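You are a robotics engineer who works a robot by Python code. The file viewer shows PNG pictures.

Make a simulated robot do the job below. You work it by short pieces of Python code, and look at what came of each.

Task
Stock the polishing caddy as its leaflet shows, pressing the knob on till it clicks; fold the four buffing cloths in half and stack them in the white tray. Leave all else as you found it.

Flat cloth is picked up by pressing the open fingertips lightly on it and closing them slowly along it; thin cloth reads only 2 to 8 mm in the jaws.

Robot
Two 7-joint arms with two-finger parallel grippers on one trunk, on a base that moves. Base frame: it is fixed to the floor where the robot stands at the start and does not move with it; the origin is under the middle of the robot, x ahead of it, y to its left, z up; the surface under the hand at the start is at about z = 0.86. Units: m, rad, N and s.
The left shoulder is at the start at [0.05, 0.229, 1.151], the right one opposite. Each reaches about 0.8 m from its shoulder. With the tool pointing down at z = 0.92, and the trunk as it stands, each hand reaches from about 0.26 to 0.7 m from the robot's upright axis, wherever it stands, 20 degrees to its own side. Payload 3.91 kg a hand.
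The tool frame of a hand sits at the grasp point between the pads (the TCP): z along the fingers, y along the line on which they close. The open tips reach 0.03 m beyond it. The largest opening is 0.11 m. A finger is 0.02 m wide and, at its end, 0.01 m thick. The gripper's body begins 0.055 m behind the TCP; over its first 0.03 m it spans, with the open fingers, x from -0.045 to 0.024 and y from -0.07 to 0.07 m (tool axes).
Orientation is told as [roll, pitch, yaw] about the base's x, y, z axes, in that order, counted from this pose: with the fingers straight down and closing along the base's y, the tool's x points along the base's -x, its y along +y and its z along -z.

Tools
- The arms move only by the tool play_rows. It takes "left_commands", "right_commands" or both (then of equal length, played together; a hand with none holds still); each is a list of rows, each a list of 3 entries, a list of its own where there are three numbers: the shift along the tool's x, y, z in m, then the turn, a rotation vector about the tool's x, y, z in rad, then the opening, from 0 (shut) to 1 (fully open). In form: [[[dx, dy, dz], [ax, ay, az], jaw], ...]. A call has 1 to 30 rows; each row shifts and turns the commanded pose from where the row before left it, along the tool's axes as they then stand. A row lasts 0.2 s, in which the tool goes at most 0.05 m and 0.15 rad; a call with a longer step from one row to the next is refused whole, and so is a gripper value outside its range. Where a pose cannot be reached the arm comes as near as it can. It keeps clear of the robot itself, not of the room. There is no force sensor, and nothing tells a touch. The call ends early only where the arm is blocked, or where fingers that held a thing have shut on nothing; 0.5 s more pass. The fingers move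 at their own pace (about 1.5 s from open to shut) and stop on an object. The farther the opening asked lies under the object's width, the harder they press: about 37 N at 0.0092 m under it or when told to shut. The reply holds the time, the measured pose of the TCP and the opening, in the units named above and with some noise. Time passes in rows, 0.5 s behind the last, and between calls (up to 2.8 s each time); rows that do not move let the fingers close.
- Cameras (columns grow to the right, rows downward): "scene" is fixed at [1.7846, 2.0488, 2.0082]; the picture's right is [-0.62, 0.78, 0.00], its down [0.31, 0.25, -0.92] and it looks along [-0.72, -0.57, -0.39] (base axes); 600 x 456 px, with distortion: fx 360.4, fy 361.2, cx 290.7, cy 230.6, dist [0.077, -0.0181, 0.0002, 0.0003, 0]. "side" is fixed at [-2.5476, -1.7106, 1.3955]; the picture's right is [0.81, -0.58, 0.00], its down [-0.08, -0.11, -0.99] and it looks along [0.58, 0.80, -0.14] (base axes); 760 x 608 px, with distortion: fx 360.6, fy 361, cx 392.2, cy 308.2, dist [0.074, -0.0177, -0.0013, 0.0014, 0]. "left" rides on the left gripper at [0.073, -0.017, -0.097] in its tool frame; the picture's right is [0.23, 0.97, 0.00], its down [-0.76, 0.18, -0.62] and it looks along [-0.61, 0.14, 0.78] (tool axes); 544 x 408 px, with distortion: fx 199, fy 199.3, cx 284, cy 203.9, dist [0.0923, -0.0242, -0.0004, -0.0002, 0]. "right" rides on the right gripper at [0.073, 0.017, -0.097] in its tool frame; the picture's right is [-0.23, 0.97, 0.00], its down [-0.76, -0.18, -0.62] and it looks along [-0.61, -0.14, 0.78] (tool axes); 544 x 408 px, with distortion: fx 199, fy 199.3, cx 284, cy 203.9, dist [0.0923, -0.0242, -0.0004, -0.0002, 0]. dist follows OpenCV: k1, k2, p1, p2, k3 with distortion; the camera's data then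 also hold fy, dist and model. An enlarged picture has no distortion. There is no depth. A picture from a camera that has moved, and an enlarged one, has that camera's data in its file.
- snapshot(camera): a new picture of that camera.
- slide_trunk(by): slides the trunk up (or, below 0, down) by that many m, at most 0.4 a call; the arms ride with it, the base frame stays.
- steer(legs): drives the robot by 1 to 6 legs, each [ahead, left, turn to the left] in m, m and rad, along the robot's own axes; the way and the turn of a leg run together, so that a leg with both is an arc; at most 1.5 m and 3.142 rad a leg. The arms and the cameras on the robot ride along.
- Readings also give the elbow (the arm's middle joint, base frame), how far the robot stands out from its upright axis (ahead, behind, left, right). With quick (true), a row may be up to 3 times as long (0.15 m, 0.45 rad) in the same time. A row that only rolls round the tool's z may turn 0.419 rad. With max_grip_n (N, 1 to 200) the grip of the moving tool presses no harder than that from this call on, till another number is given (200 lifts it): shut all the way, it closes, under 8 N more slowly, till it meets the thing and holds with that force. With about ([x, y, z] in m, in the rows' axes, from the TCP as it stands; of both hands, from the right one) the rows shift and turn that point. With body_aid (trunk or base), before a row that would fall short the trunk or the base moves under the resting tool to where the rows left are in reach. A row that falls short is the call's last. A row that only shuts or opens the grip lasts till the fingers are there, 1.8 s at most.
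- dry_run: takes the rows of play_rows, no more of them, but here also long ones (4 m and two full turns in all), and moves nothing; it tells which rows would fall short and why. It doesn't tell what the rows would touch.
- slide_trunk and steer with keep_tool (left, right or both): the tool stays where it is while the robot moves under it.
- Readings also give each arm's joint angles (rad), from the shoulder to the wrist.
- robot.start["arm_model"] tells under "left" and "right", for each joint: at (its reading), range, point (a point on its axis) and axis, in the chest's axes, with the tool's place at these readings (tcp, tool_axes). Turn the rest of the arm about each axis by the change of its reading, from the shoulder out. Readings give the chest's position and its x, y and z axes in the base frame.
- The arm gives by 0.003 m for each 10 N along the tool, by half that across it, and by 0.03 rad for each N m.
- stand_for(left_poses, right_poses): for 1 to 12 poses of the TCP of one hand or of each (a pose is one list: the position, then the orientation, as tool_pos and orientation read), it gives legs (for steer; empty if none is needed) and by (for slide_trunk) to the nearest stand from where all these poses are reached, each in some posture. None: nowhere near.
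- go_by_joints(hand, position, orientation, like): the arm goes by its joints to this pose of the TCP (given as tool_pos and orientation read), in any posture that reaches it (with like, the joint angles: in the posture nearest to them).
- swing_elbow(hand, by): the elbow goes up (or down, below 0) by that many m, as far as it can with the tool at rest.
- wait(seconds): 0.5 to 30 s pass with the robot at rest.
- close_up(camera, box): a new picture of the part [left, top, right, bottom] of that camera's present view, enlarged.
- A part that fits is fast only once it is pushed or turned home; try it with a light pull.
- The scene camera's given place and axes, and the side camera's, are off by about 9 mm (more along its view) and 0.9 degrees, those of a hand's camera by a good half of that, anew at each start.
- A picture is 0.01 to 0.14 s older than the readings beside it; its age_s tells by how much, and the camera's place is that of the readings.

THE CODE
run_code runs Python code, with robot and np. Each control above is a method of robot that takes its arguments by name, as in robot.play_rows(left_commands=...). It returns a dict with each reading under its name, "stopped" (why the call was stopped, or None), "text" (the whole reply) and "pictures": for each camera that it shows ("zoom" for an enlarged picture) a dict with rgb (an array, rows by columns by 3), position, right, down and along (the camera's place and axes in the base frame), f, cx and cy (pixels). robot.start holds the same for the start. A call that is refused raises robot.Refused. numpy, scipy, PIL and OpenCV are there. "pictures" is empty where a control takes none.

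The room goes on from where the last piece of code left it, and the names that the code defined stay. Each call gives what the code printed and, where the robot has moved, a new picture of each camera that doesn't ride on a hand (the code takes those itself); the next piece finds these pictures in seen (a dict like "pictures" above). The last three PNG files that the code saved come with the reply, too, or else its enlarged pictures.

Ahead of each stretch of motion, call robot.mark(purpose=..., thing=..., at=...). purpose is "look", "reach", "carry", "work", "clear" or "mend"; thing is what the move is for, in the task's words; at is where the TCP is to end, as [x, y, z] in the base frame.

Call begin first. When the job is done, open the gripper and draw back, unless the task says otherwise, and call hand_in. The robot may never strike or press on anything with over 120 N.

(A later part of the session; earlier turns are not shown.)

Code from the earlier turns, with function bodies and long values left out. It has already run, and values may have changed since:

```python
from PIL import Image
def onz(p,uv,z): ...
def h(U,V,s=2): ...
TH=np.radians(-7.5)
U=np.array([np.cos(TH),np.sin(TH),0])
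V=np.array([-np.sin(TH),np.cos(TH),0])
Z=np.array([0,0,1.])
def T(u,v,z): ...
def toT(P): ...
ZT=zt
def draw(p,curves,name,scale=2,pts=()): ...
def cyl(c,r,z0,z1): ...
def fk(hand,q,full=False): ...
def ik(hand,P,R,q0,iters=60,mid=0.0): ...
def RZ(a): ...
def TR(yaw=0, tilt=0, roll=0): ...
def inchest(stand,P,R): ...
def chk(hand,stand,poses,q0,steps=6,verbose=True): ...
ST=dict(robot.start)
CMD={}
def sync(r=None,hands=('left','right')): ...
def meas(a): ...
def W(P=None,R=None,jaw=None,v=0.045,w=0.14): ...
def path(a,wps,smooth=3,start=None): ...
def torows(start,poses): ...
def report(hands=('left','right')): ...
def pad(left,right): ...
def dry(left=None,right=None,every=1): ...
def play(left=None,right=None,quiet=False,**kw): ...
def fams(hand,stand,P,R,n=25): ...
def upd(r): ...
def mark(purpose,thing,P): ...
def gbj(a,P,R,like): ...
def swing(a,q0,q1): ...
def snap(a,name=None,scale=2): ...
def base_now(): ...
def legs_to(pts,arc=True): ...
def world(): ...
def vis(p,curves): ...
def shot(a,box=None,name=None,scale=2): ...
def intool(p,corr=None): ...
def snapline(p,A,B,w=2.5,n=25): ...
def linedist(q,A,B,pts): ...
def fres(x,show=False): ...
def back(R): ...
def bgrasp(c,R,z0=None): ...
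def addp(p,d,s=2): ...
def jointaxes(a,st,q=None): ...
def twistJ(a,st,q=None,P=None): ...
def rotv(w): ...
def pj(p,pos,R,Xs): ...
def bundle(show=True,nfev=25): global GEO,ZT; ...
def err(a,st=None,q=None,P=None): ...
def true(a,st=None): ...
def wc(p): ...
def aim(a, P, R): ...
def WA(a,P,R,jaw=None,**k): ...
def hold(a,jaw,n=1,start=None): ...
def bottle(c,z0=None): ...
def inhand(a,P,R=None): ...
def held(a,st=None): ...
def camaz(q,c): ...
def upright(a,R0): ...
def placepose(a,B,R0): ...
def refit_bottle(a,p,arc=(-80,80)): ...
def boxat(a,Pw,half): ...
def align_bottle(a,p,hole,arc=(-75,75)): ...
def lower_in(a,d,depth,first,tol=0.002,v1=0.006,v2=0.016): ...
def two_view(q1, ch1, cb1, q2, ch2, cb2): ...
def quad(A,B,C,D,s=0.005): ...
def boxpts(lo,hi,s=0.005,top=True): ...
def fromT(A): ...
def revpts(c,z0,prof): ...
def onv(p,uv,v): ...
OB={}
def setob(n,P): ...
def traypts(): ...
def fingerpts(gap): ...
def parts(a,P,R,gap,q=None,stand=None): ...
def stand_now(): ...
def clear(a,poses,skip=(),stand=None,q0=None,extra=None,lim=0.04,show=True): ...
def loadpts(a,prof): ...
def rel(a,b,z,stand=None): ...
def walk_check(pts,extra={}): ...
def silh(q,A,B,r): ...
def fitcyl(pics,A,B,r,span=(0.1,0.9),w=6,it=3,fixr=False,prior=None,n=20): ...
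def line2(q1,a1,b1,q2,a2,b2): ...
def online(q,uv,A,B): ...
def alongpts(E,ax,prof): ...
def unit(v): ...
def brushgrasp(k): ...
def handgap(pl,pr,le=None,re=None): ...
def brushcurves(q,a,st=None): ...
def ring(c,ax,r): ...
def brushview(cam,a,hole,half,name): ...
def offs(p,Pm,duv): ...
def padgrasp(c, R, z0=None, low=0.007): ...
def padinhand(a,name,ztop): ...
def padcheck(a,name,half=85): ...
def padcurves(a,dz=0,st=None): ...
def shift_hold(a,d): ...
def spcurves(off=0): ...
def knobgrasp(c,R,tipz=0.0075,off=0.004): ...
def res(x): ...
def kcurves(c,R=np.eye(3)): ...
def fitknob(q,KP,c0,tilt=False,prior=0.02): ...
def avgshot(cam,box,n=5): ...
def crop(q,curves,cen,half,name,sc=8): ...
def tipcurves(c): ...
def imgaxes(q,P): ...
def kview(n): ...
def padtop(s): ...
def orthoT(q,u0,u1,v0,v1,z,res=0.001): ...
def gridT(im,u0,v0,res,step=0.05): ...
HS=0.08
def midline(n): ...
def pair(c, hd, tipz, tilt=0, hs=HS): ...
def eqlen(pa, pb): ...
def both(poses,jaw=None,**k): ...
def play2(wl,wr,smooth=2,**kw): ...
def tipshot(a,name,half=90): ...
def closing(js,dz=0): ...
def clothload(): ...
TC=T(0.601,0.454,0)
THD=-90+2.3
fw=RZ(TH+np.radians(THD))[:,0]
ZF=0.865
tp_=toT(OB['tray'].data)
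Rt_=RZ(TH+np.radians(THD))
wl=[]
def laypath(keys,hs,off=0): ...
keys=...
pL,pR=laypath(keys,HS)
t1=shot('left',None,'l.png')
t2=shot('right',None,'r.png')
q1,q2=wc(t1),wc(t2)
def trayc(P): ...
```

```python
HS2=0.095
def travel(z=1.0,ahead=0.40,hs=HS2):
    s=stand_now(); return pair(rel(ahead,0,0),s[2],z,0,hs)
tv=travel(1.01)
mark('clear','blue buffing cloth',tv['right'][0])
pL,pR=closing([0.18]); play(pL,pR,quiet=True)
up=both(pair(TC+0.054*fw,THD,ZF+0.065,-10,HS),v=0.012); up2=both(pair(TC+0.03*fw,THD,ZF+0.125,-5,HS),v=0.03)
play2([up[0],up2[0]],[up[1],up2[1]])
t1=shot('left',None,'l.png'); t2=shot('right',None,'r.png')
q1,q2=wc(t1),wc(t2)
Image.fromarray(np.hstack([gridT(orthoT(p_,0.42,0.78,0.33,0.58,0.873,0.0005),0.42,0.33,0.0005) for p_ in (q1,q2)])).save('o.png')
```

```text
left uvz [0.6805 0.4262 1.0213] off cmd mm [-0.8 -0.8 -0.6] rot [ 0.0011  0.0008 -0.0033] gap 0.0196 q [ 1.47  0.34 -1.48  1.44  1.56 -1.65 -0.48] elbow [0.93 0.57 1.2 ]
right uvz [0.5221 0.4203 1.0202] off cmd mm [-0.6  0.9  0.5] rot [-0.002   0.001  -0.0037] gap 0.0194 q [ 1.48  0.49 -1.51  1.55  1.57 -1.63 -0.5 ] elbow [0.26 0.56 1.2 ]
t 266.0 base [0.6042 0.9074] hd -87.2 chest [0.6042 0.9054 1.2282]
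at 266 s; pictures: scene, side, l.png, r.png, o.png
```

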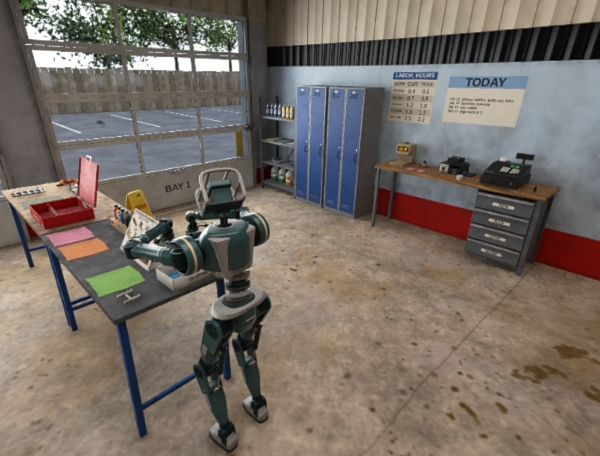

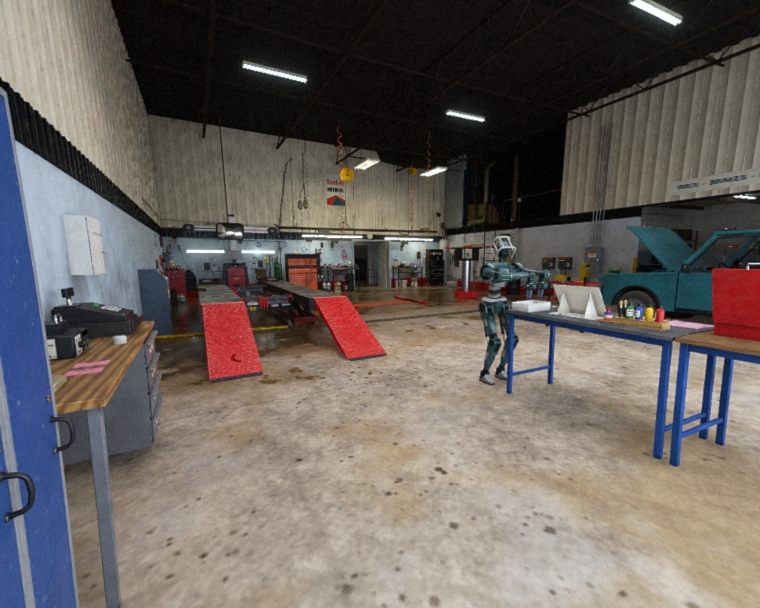

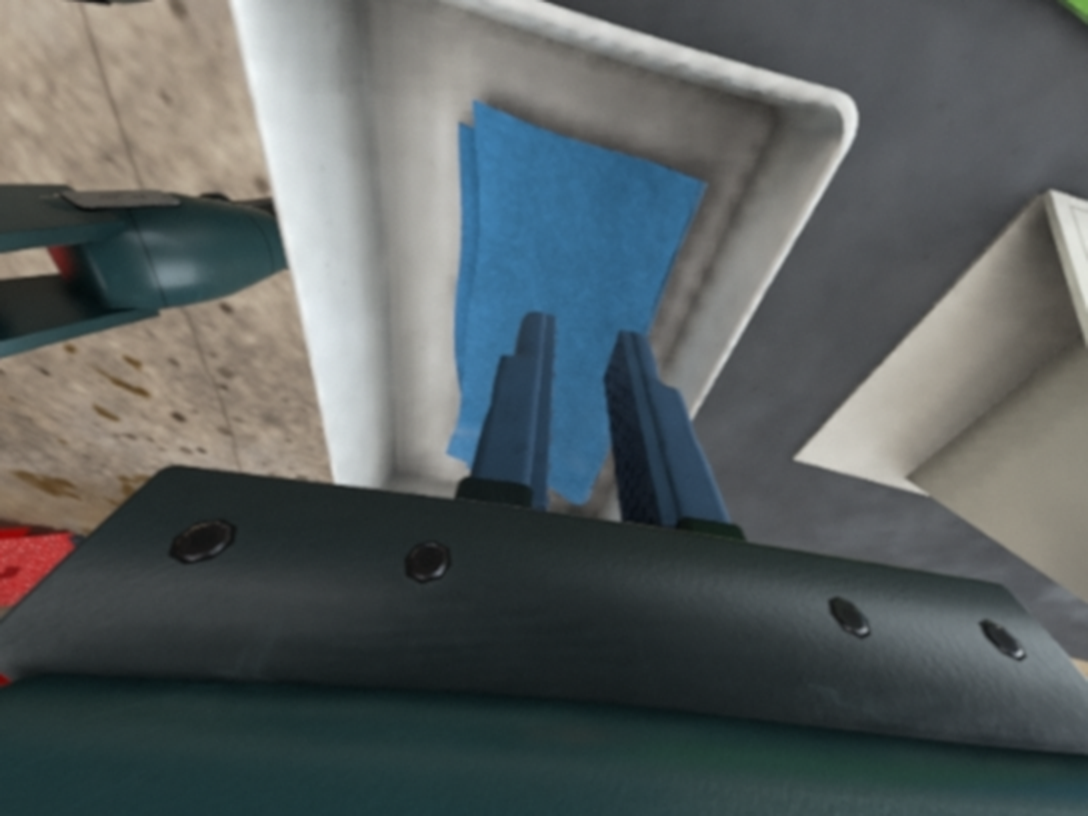

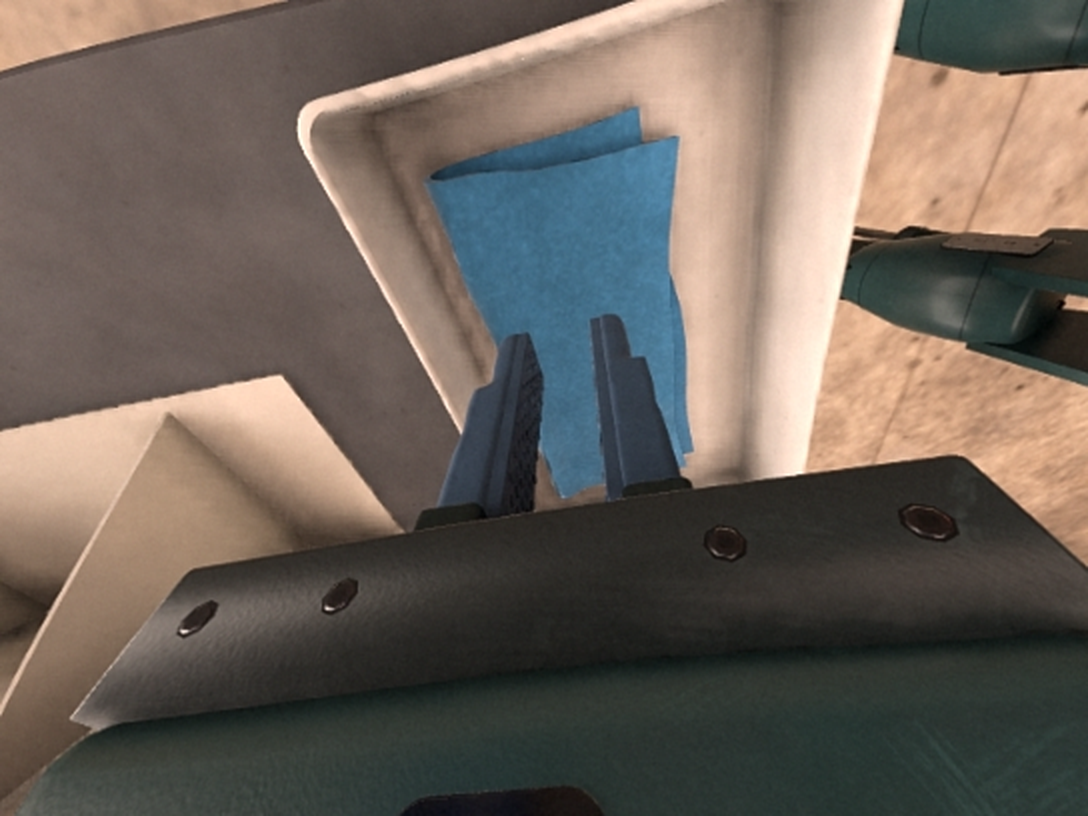

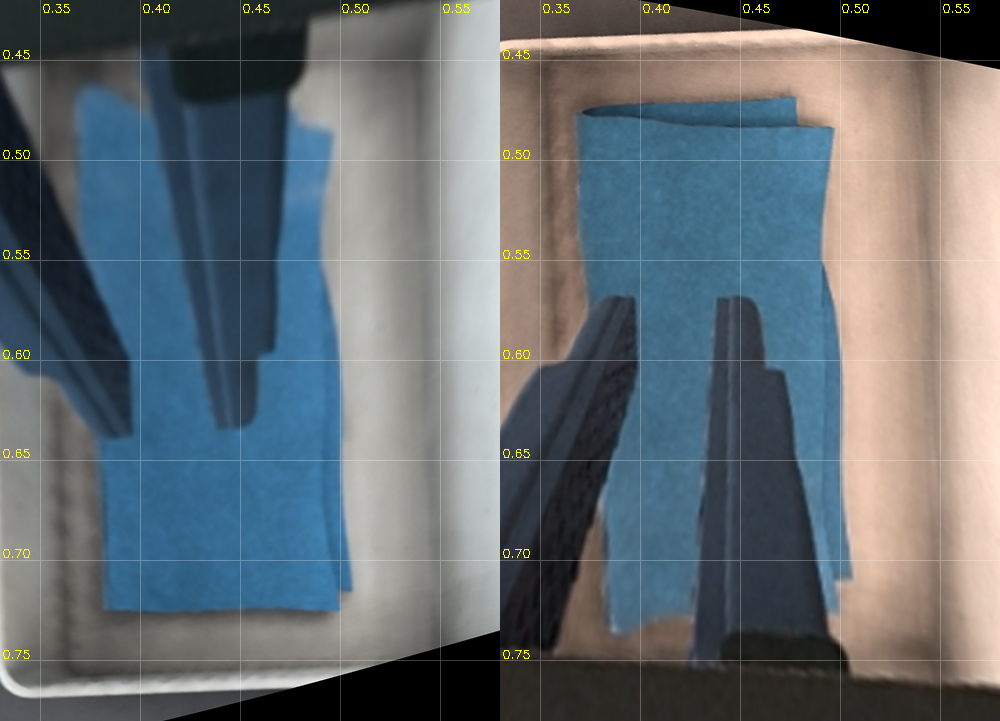

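```python
JO=0.47; BIAS=0.009; HS=0.095
def carry_rel(poses,s_from,s_to):
    Ra=RZ(TH+np.radians(s_from[2])); Rb=RZ(TH+np.radians(s_to[2])); M=Rb@Ra.T
    return {a:(T(s_to[0],s_to[1],0)+M@(P-T(s_from[0],s_from[1],0)),M@R) for a,(P,R) in poses.items()}
cg,yg=midline('green'); cg=cg+0.003*V; print(toT(cg),yg)
SG=(1.39,0.45,-162,1.228)
for a in ('left','right'):
    chk(a,SG,[pair(cg+BIAS*U,180+yg,z,0,HS)[a] for z in (1.0,ZT+0.003)],ST[a+'_joint angles'])
STR=(0.76,0.915,-102,1.228)
for a in ('left','right'):
    chk(a,STR,[pair(TC+d*fw,THD,z,t,HS)[a] for d,z,t in ((-0.055,1.07,0),(0.052,0.905,-12))],ST[a+'_joint angles'])
tv=carry_rel(pair(cg+BIAS*U,180+yg,1.0,0,HS),SG,stand_now())
wl,wr=[W(*tv[a],JO,v=0.04,w=0.1) for a in ('left','right')]
pL,pR=eqlen(path('left',[wl],smooth=2),path('right',[wr],smooth=2)); clear('left',pL); clear('right',pR); handgap(pL,pR); r=dry(pL,pR)
sv=dict(CMD); CMD['left']=list(pL[-1]); CMD['right']=list(pR[-1])
legs=walk_check([(1.12,0.95,-110),SG[:3]]); CMD.update(sv)
```

```text
[0.9382 0.2105 0.    ] -1.1722095372257257
left [0.945 0.115 1.03 ] err 0.0000 margin 0.50 [ 1.62  0.62 -1.67  1.47  1.61 -1.51 -1.05] elbow [ 1.21 -0.02  1.24]
left [0.945 0.115 0.893] err 0.0000 margin 0.69 [ 1.33  0.57 -1.67  1.36  1.42 -1.31 -1.09] elbow [ 1.21 -0.01  1.16]
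right [0.949 0.305 1.03 ] err 0.0000 margin 0.53 [ 1.64  0.22 -1.68  1.5   1.64 -1.48  0.03] elbow [0.97 0.6  1.25]
right [0.949 0.305 0.893] err 0.0000 margin 0.59 [ 1.35  0.19 -1.73  1.38  1.39 -1.33  0.  ] elbow [0.97 0.6  1.16]
left [0.694 0.513 1.1  ] err 0.0000 margin 0.49 [ 1.83  0.33 -1.66  1.76  1.8  -1.52  0.09] elbow [0.99 0.52 1.3 ]
left [0.698 0.4   0.934] err 0.0000 margin 0.55 [ 1.43  0.2  -1.7   1.07  1.71 -1.46 -0.46] elbow [0.95 0.51 1.18]
right [0.504 0.505 1.1  ] err 0.0000 margin 0.44 [ 1.82  0.71 -1.7   1.79  1.76 -1.57 -0.76] elbow [0.29 0.72 1.29]
right [0.508 0.392 0.934] err 0.0000 margin 0.47 [ 1.44  0.24 -1.73  0.85  1.68 -1.54 -1.21] elbow [0.41 0.63 1.19]
left ik err 0.0000 margin 0.38 q [ 1.58  0.62 -1.61  1.47  1.58 -1.54 -1.05] | 
right ik err 0.0000 margin 0.40 q [ 1.6   0.23 -1.63  1.5   1.6  -1.52  0.04] | 
hands apart (np.float64(0.07138699771309018), 0, 'body', 'body')
DRY 6 every row is in reach
legs [[-0.122, 0.507, -0.4], [0.158, 0.566, -0.908]] axis-table 0.27 axis-leg 0.31
left fingers-tray 80mm@0
right fingers-tray 61mm@5
at 266 s; pictures: scene, side
```

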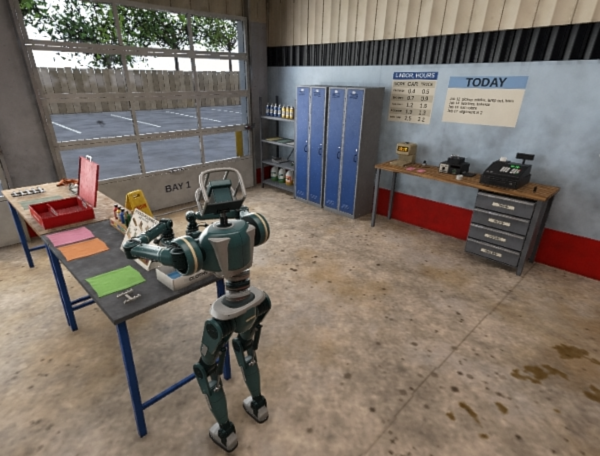

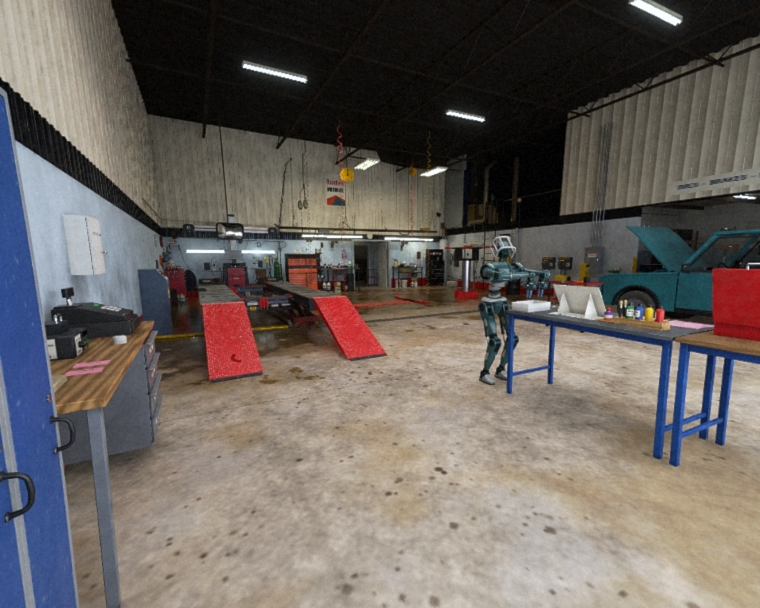

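```python
mark('clear','blue buffing cloth',pR[-1][0]); play(pL,pR,quiet=True)
SG=(1.40,0.45,-162,1.228)
legs=walk_check([(1.18,0.96,-108),SG[:3]])
mark('reach','green buffing cloth',pair(cg+BIAS*U,180+yg,ZT+0.003,0,HS)['right'][0])
r=upd(robot.steer(legs=legs)); report()
t1=shot('left',None,'l.png'); t2=shot('right',None,'r.png')
q1,q2=wc(t1),wc(t2)
Image.fromarray(np.hstack([gridT(orthoT(p_,0.78,1.10,0.04,0.38,ZT+0.005,0.0005),0.78,0.04,0.0005) for p_ in (q1,q2)])).save('o.png')
```

```text
legs [[-0.131, 0.567, -0.365], [0.213, 0.536, -0.942]] axis-table 0.30 axis-leg 0.34
left fingers-tray 79mm@0
right fingers-tray 61mm@4
left uvz [0.9464 0.1164 1.0301] off cmd mm [0. 0. 0.] rot [0. 0. 0.] gap 0.0516 q [ 1.49  0.62 -1.48  1.47  1.5  -1.61 -1.06] elbow [ 1.21 -0.02  1.21]
right uvz [0.9517 0.3066 1.0302] off cmd mm [0. 0. 0.] rot [0. 0. 0.] gap 0.0514 q [ 1.52  0.23 -1.53  1.5   1.52 -1.6   0.03] elbow [0.97 0.61 1.21]
t 278.0 base [1.3908 0.449 ] hd -162.4 chest [1.3932 0.4482 1.228 ]
at 278 s; pictures: scene, side, l.png, r.png, o.png
```

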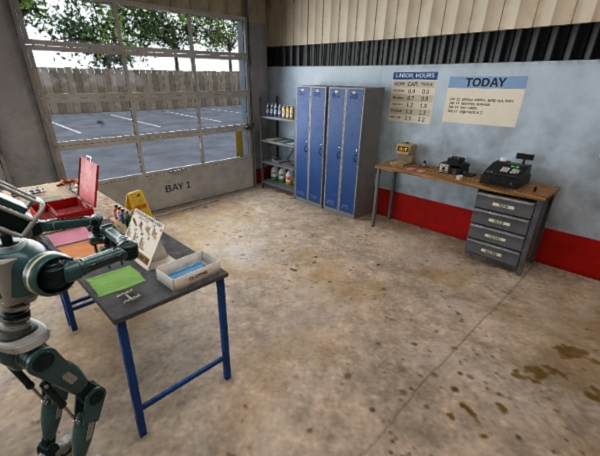

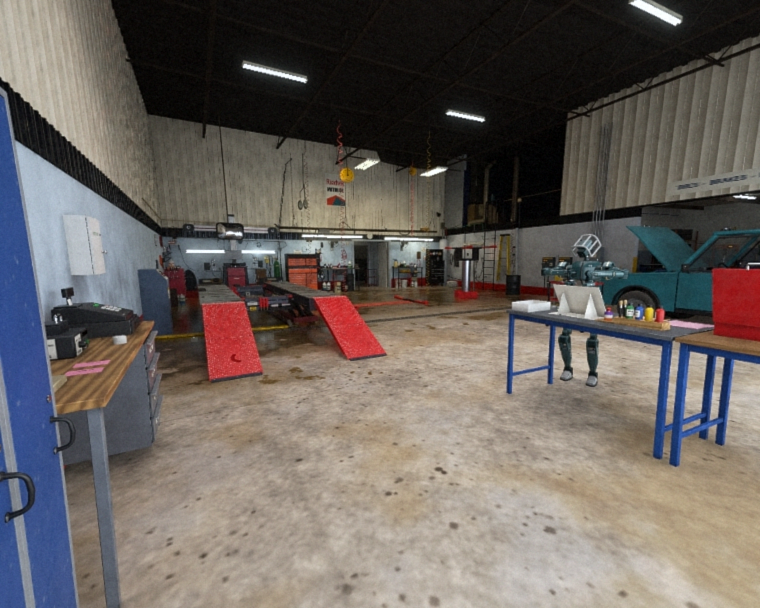

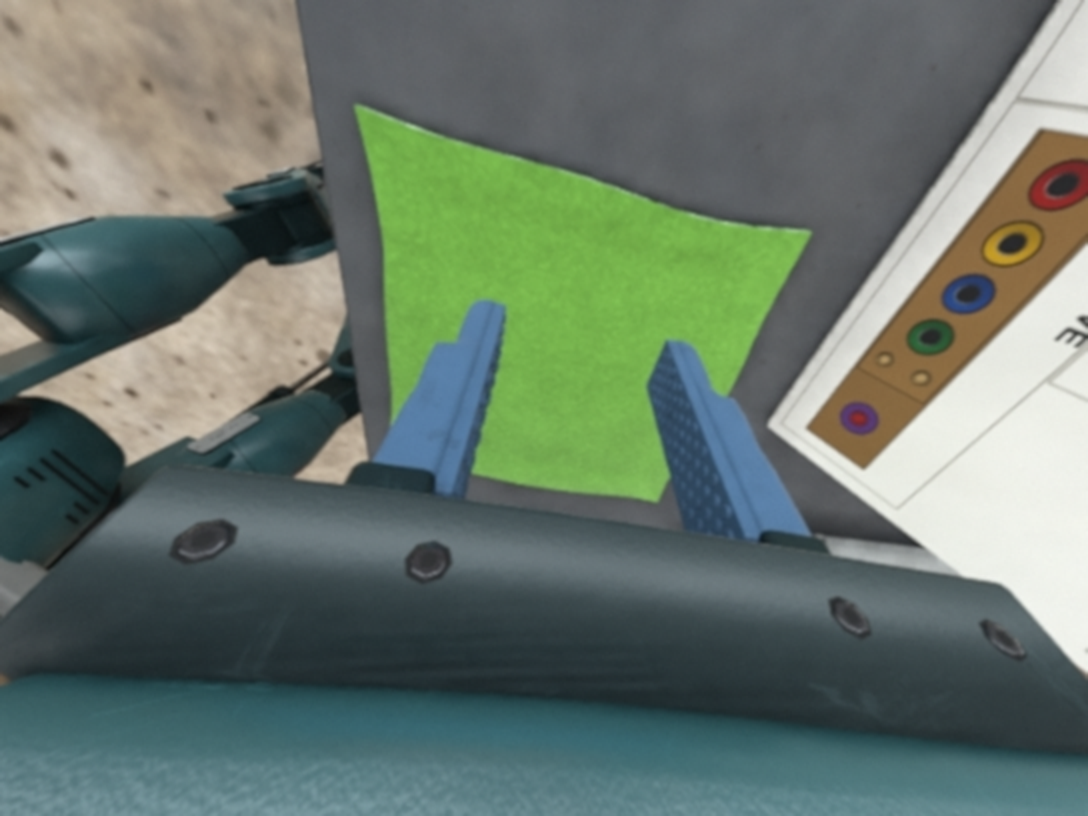

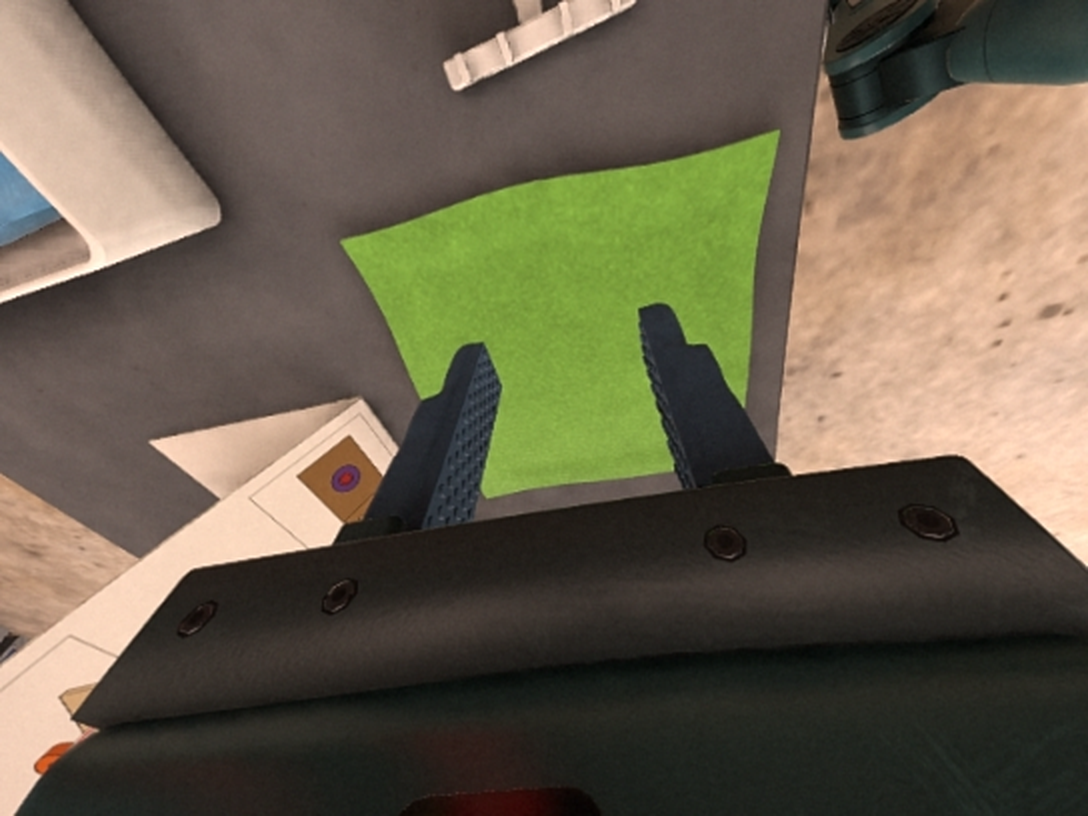

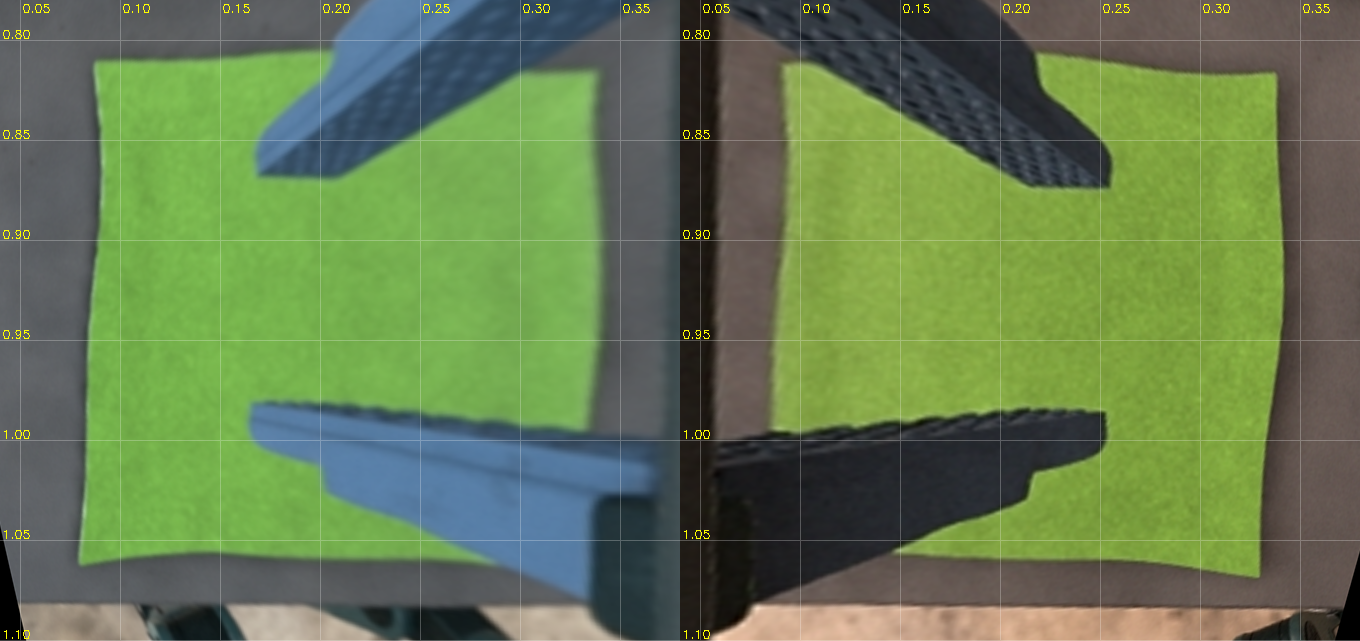

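```python
def pinch(name,c,y,zc=0.0022):
    hd=180+y
    A_=both(pair(c,hd,ZT+0.05,0,HS),v=0.04); B_=both(pair(c,hd,ZT+0.012,0,HS),v=0.022); C_=both(pair(c,hd,ZT+zc,0,HS),v=0.006)
    mark('reach',name+' buffing cloth',C_[1]['P'])
    play2([A_[0],B_[0],C_[0]],[A_[1],B_[1],C_[1]],quiet=True)
    lag=[(meas(a)[0]-CMD[a][0])[2] for a in ('left','right')]; print('lag mm',np.round(np.array(lag)*1000,1),'tips',[round((true(a)[0][2]-0.03-ZT)*1000,1) for a in ('left','right')])
    dz=[float(np.clip(0.0012-l,-0.001,0.0015)) for l in lag]
    js=[0.41,0.35,0.29,0.23,0.16,0.0]
    mark('work',name+' buffing cloth',C_[1]['P'])
    play(*[[(CMD[a][0]-d*Z,CMD[a][1],j) for j in js] for a,d in zip(('left','right'),dz)])
def look(v0,v1,z=ZT+0.005):
    global t1,t2,q1,q2
    t1=shot('left',None,'l.png'); t2=shot('right',None,'r.png'); q1,q2=wc(t1),wc(t2)
    Image.fromarray(np.hstack([gridT(orthoT(p_,0.78,1.10,v0,v1,z,0.0005),0.78,v0,0.0005) for p_ in (q1,q2)])).save('o.png')
cg=T(0.9382,0.209,0)
pinch('green',cg+BIAS*U,yg); look(0.04,0.38)
```

```text
lag mm [1.7 1.4] tips [np.float64(3.9), np.float64(3.6)]
left uvz [0.9466 0.116  0.8961] off cmd mm [ 0.6 -0.1  1.2] rot [ 0.0003 -0.0004  0.0021] gap 0.0043 q [ 1.28  0.57 -1.57  1.35  1.38 -1.36 -1.09] elbow [ 1.21 -0.01  1.15]
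right uvz [0.9524 0.3031 0.8939] off cmd mm [ 1.3 -0.6  1.6] rot [-0.0005 -0.0042  0.0001] gap 0.0044 q [ 1.3   0.18 -1.66  1.37  1.35 -1.38 -0.03] elbow [0.98 0.6  1.14]
t 283.0 base [1.3907 0.4488] hd -162.4 chest [1.3942 0.448  1.2281]
at 283 s; pictures: scene, side, l.png, r.png, o.png
```

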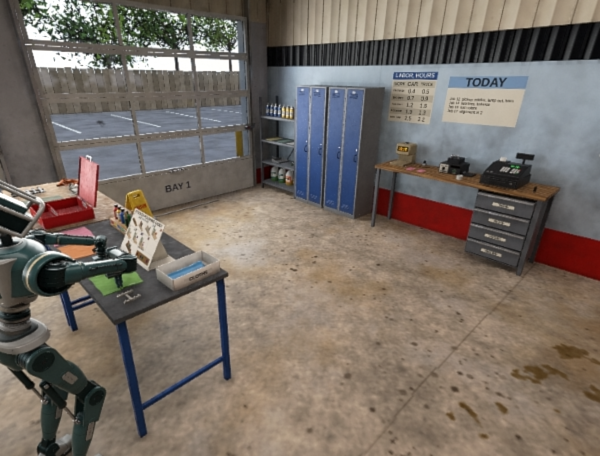

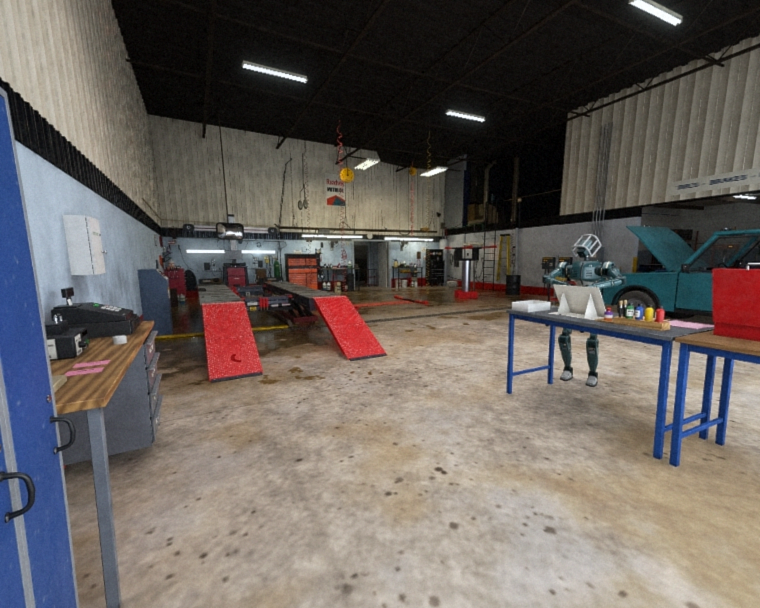

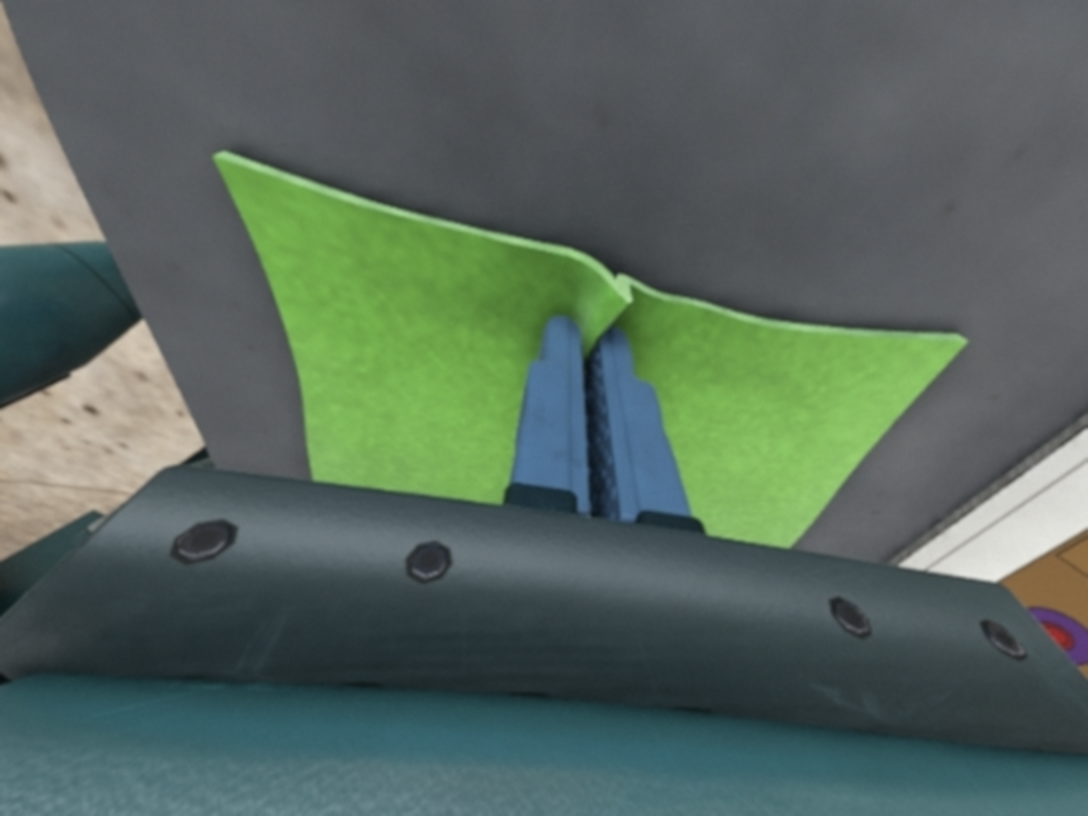

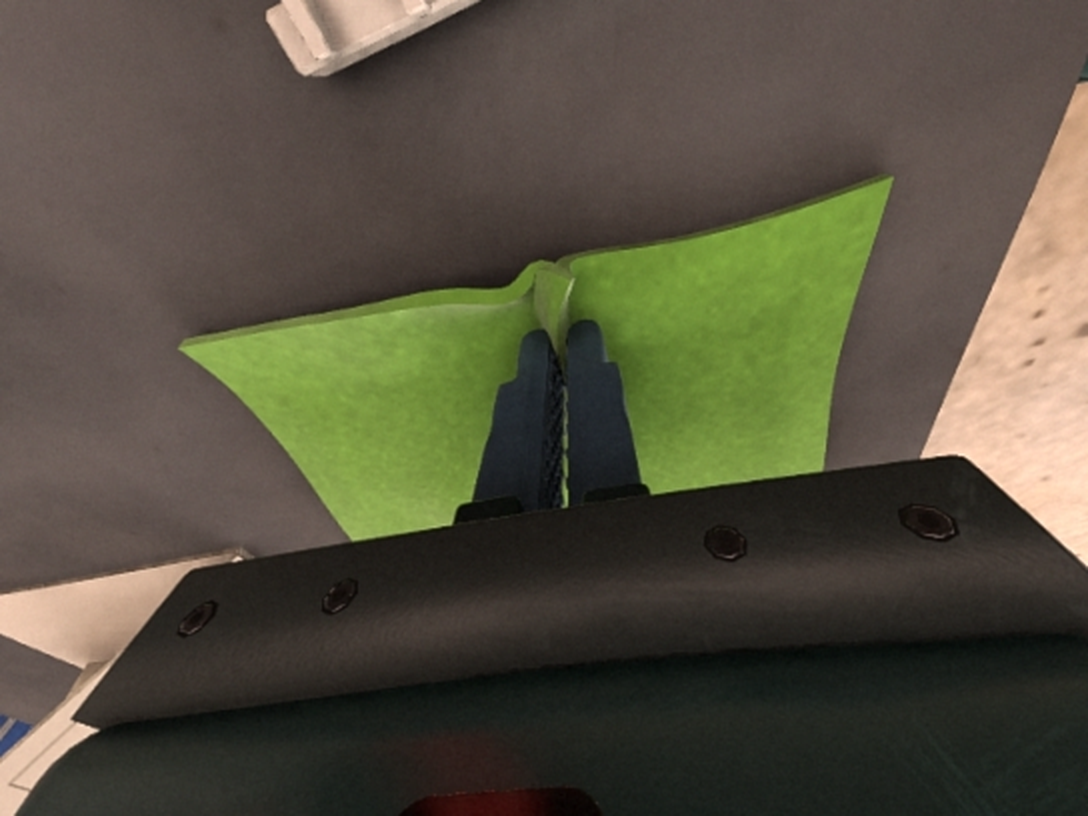

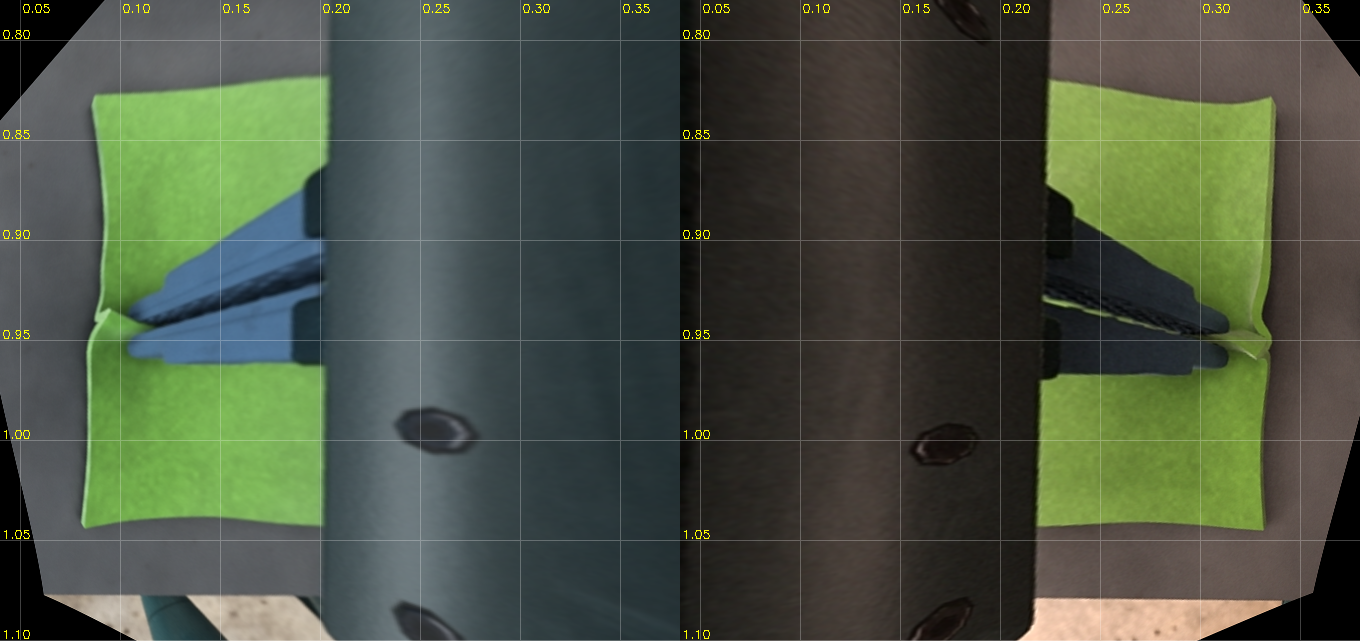

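```python
DE=-0.054; ZC=1.08
def lift(name,c,y):
    hd=180+y
    A_=both(pair(c,hd,ZT+0.025,0,HS),v=0.012); B_=both(pair(c,hd,ZT+0.15,0,HS),v=0.025)
    C_=both(carry_rel(pair(TC+DE*fw,THD,ZC,0,HS),STR,stand_now()),v=0.028,w=0.09)
    pL,pR=eqlen(path('left',[A_[0],B_[0],C_[0]],smooth=2),path('right',[A_[1],B_[1],C_[1]],smooth=2))
    return pL,pR
def sync2(keys,smooth=2):
    # keys: (centre, heading, tip z, tilt, step); the pair moves as one rigid piece
    st=PAIR; A=[np.r_[st[0][:2],st[1:]]]
    for c,hd,z,t,v in keys:
        a=A[-1]; b=np.r_[c[:2],a[2]+(hd-a[2]+180)%360-180,z,t]
        n=max(1,int(np.ceil(4*max((np.linalg.norm((b-a)[[0,1,3]])+np.radians(abs(b[2]-a[2]))*HS*0.7)/v,np.radians(np.hypot(b[2]-a[2],b[4]-a[4]))/0.12))))
        A+=[a+(b-a)*s for s in np.arange(1,n+1)/n]
    A=np.array(A); k=smooth*4; n0=len(A)
    A=np.vstack([np.repeat(A[:1],k-1,0),A,np.repeat(A[-1:],k+3,0)]); A=np.stack([np.convolve(A[:,i],np.ones(k)/k,'valid') for i in range(5)],1)
    N=int(np.ceil((n0+k-2)/4)); out={'left':[],'right':[]}
    for i in range(1,N+1):
        x=A[min(4*i,len(A)-1)]; ps=pair(x[:2],x[2],x[3],x[4],HS)
        for a in out: out[a].append((*aim(a,*ps[a]),CMD[a][2]))
    return out['left'],out['right']
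def pairnow():
    (Pl,Rl),(Pr,Rr)=true('left'),true('right'); tl,tr_=Pl+0.03*Rl[:,2],Pr+0.03*Rr[:,2]; e=toT(tl-tr_)
    hd=np.degrees(np.arctan2(e[1],e[0]))-90; f=RZ(TH+np.radians(hd))[:,0]; zz=(Rl[:,2]+Rr[:,2])/2
    return [(tl+tr_)/2,hd,(tl[2]+tr_[2])/2,np.degrees(np.arctan2(zz@f,-zz[2]))]
def lift(c,y):
    global PAIR
    PAIR=[c,180+y,ZT+0.003,0]; s=stand_now(); M=RZ(np.radians(s[2]-STR[2]))
    cc=T(s[0],s[1],0)+M@(TC+DE*fw-T(STR[0],STR[1],0))
    return sync2([(c,180+y,ZT+0.025,0,0.012),(c,180+y,ZT+0.15,0,0.025),(cc,THD+s[2]-STR[2],ZC,0,0.032)])
pL,pR=lift(cg+BIAS*U,yg); print(len(pL)); clear('left',pL); clear('right',pR); r=dry(pL,pR)
print([round(float(np.linalg.norm(a[0]-b[0])),4) for a,b in zip(pL,pR)], np.linalg.norm(CMD['left'][0]-CMD['right'][0]))
if 'every row is in reach' in r['text']:
    mark('work','green buffing cloth',pR[-1][0]); play(pL,pR)
    t1=shot('left',None,'l.png'); t2=shot('right',None,'r.png')
    sc=shot('scene',boxat('scene',pairnow()[0]-0.05*Z,45),'sc.png')
```

```text
16
left ik err 0.0000 margin 0.41 q [ 1.82  0.34 -1.63  1.76  1.82 -1.55  0.09] | fingers-table 9mm@0
right ik err 0.0000 margin 0.40 q [ 1.81  0.71 -1.65  1.78  1.77 -1.61 -0.76] | fingers-table 6mm@0
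DRY 16 every row is in reach
[0.1877, 0.1877, 0.1877, 0.1877, 0.1877, 0.1877, 0.1877, 0.1878, 0.188, 0.1883, 0.1886, 0.1891, 0.1895, 0.19, 0.1904, 0.1906] 0.18767982689415555
left uvz [1.0141 0.3064 1.1117] off cmd mm [ 0.1 -0.1  0.3] rot [ 0.0034 -0.0008 -0.0049] gap 0.0041 q [ 1.62  0.33 -1.39  1.76  1.67 -1.75  0.12] elbow [1.16 0.05 1.25]
right uvz [0.9115 0.4669 1.1092] off cmd mm [ 0.1 -0.2 -0.7] rot [-0.0014  0.0001 -0.0013] gap 0.0041 q [ 1.61  0.71 -1.4   1.78  1.65 -1.76 -0.74] elbow [0.98 0.75 1.24]
t 286.6 base [1.3907 0.4488] hd -162.4 chest [1.3934 0.4476 1.2267]
at 289 s; pictures: scene, side, l.png, r.png, sc.png
```

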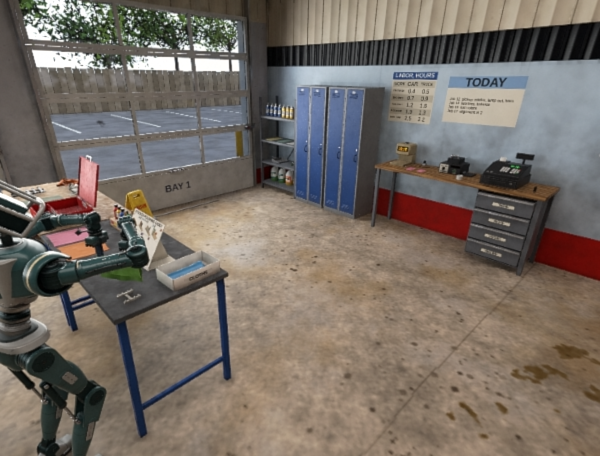

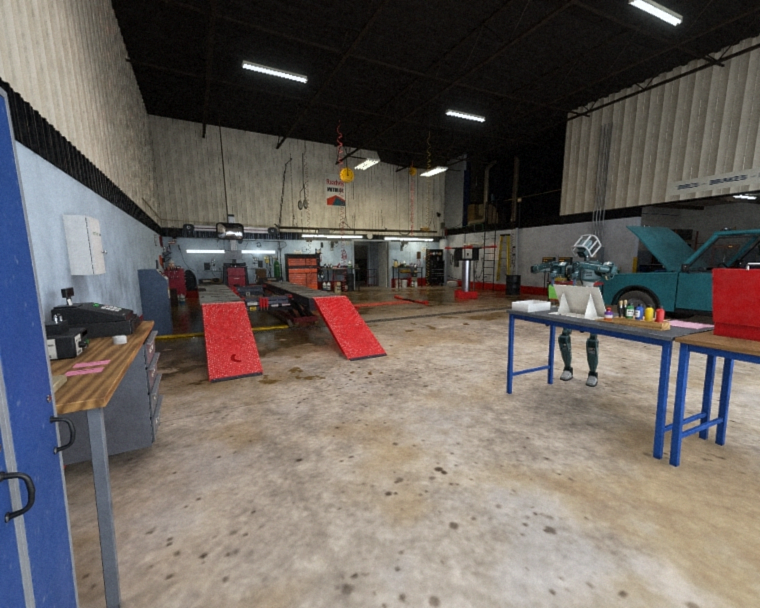

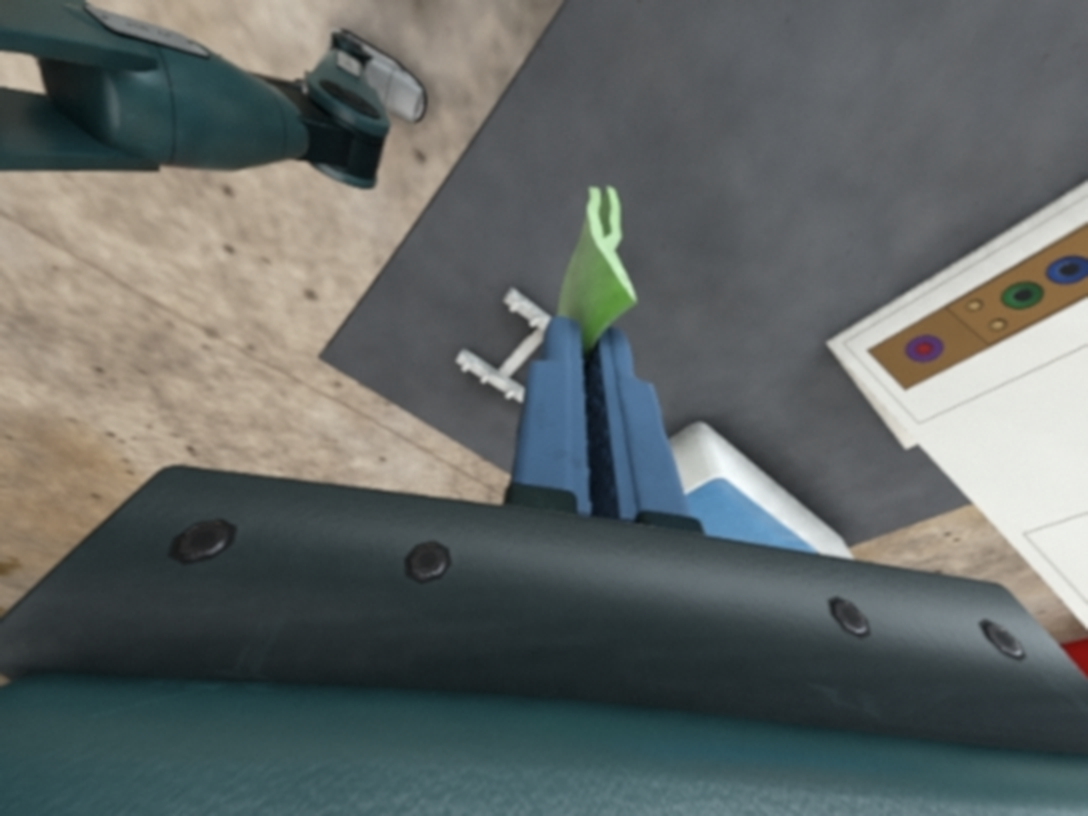

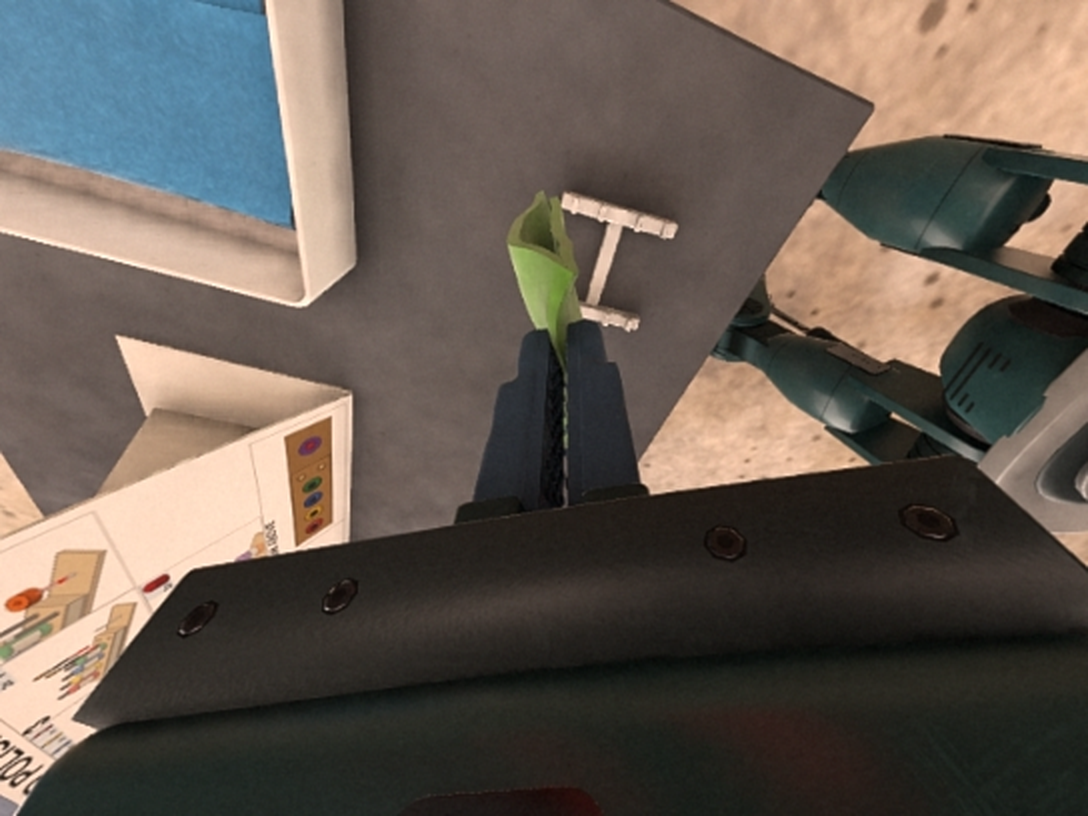

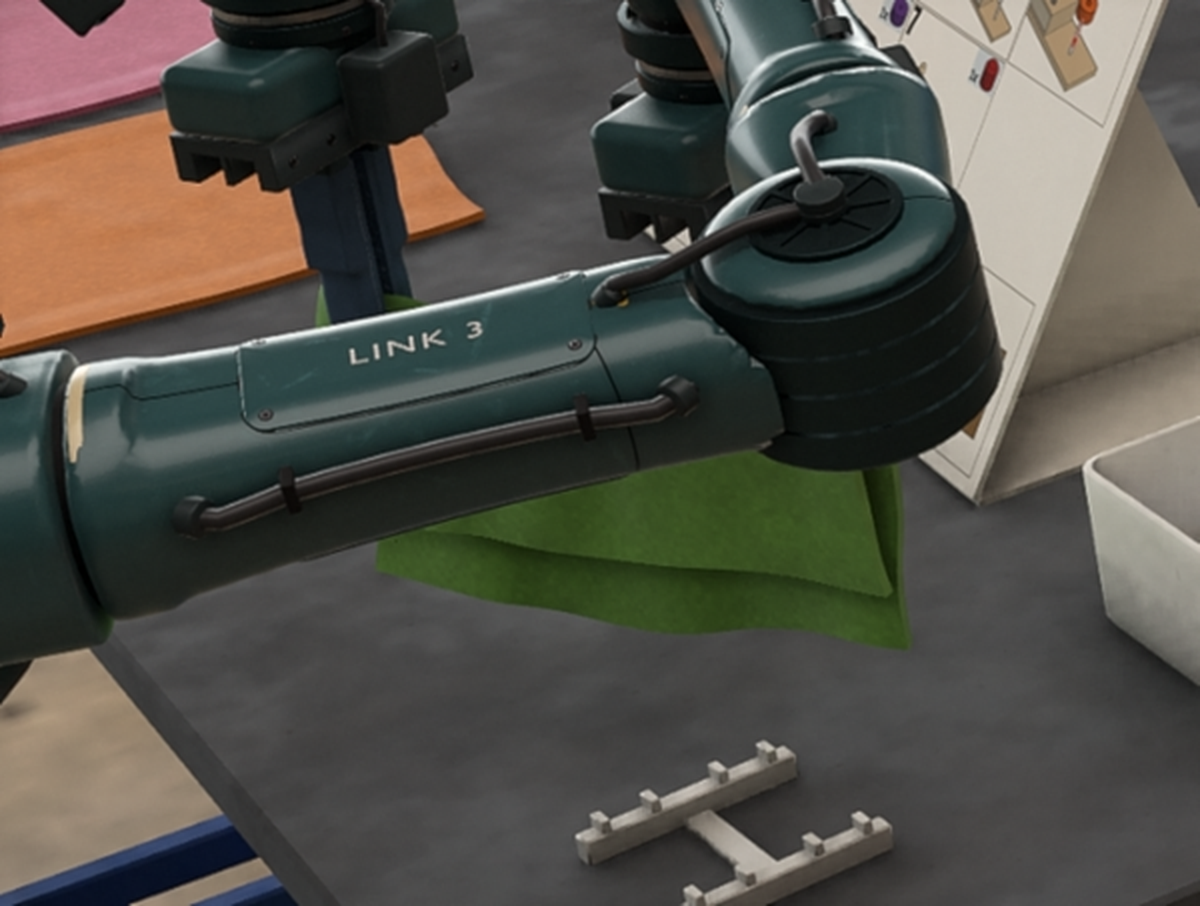

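```python
def cl2(): return {a:boxpts((-0.095,-0.012,0.03),(0.03,0.012,0.157),0.012) for a in ('left','right')}
legs=walk_check([(1.17,0.95,-112),(0.76,0.92,-102)],extra=cl2())
mark('carry','green buffing cloth',pair(TC+0.05*fw,THD,0.905,-12,HS)['right'][0])
r=upd(robot.steer(legs=legs)); report()
def looktray(z=0.875):
    global t1,t2,q1,q2
    t1=shot('left',None,'l.png'); t2=shot('right',None,'r.png'); q1,q2=wc(t1),wc(t2)
    Image.fromarray(np.hstack([gridT(orthoT(p_,0.42,0.78,0.33,0.58,z,0.0005),0.42,0.33,0.0005) for p_ in (q1,q2)])).save('o.png')
looktray(); pn=pairnow(); print(trayc(pn[0]),pn[1:])
sd=shot('side',boxat('side',TC+0.99*Z,30),'sd.png')
```

```text
legs [[-0.184, -0.537, 0.878], [0.149, -0.384, 0.175]] axis-table 0.28 axis-leg 0.32
left load-tray 15mm@27, load-rest 73mm@8
right load-tray 14mm@20, load-rest 72mm@0
left uvz [0.6947 0.5166 1.1117] off cmd mm [0. 0. 0.] rot [0. 0. 0.] gap 0.004 q [ 1.62  0.33 -1.39  1.76  1.67 -1.75  0.12] elbow [0.99 0.51 1.25]
right uvz [0.5049 0.5045 1.1093] off cmd mm [0. 0. 0.] rot [0. 0. 0.] gap 0.004 q [ 1.61  0.71 -1.4   1.78  1.65 -1.76 -0.74] elbow [0.29 0.71 1.24]
t 297.7 base [0.7555 0.9144] hd -101.2 chest [0.755  0.9169 1.2267]
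[-0.0548  0.0005  1.0798] [np.float64(-86.8843463735591), np.float64(1.0797769055086706), np.float64(-0.07566023449260513)]
at 298 s; pictures: scene, side, r.png, o.png, sd.png
```

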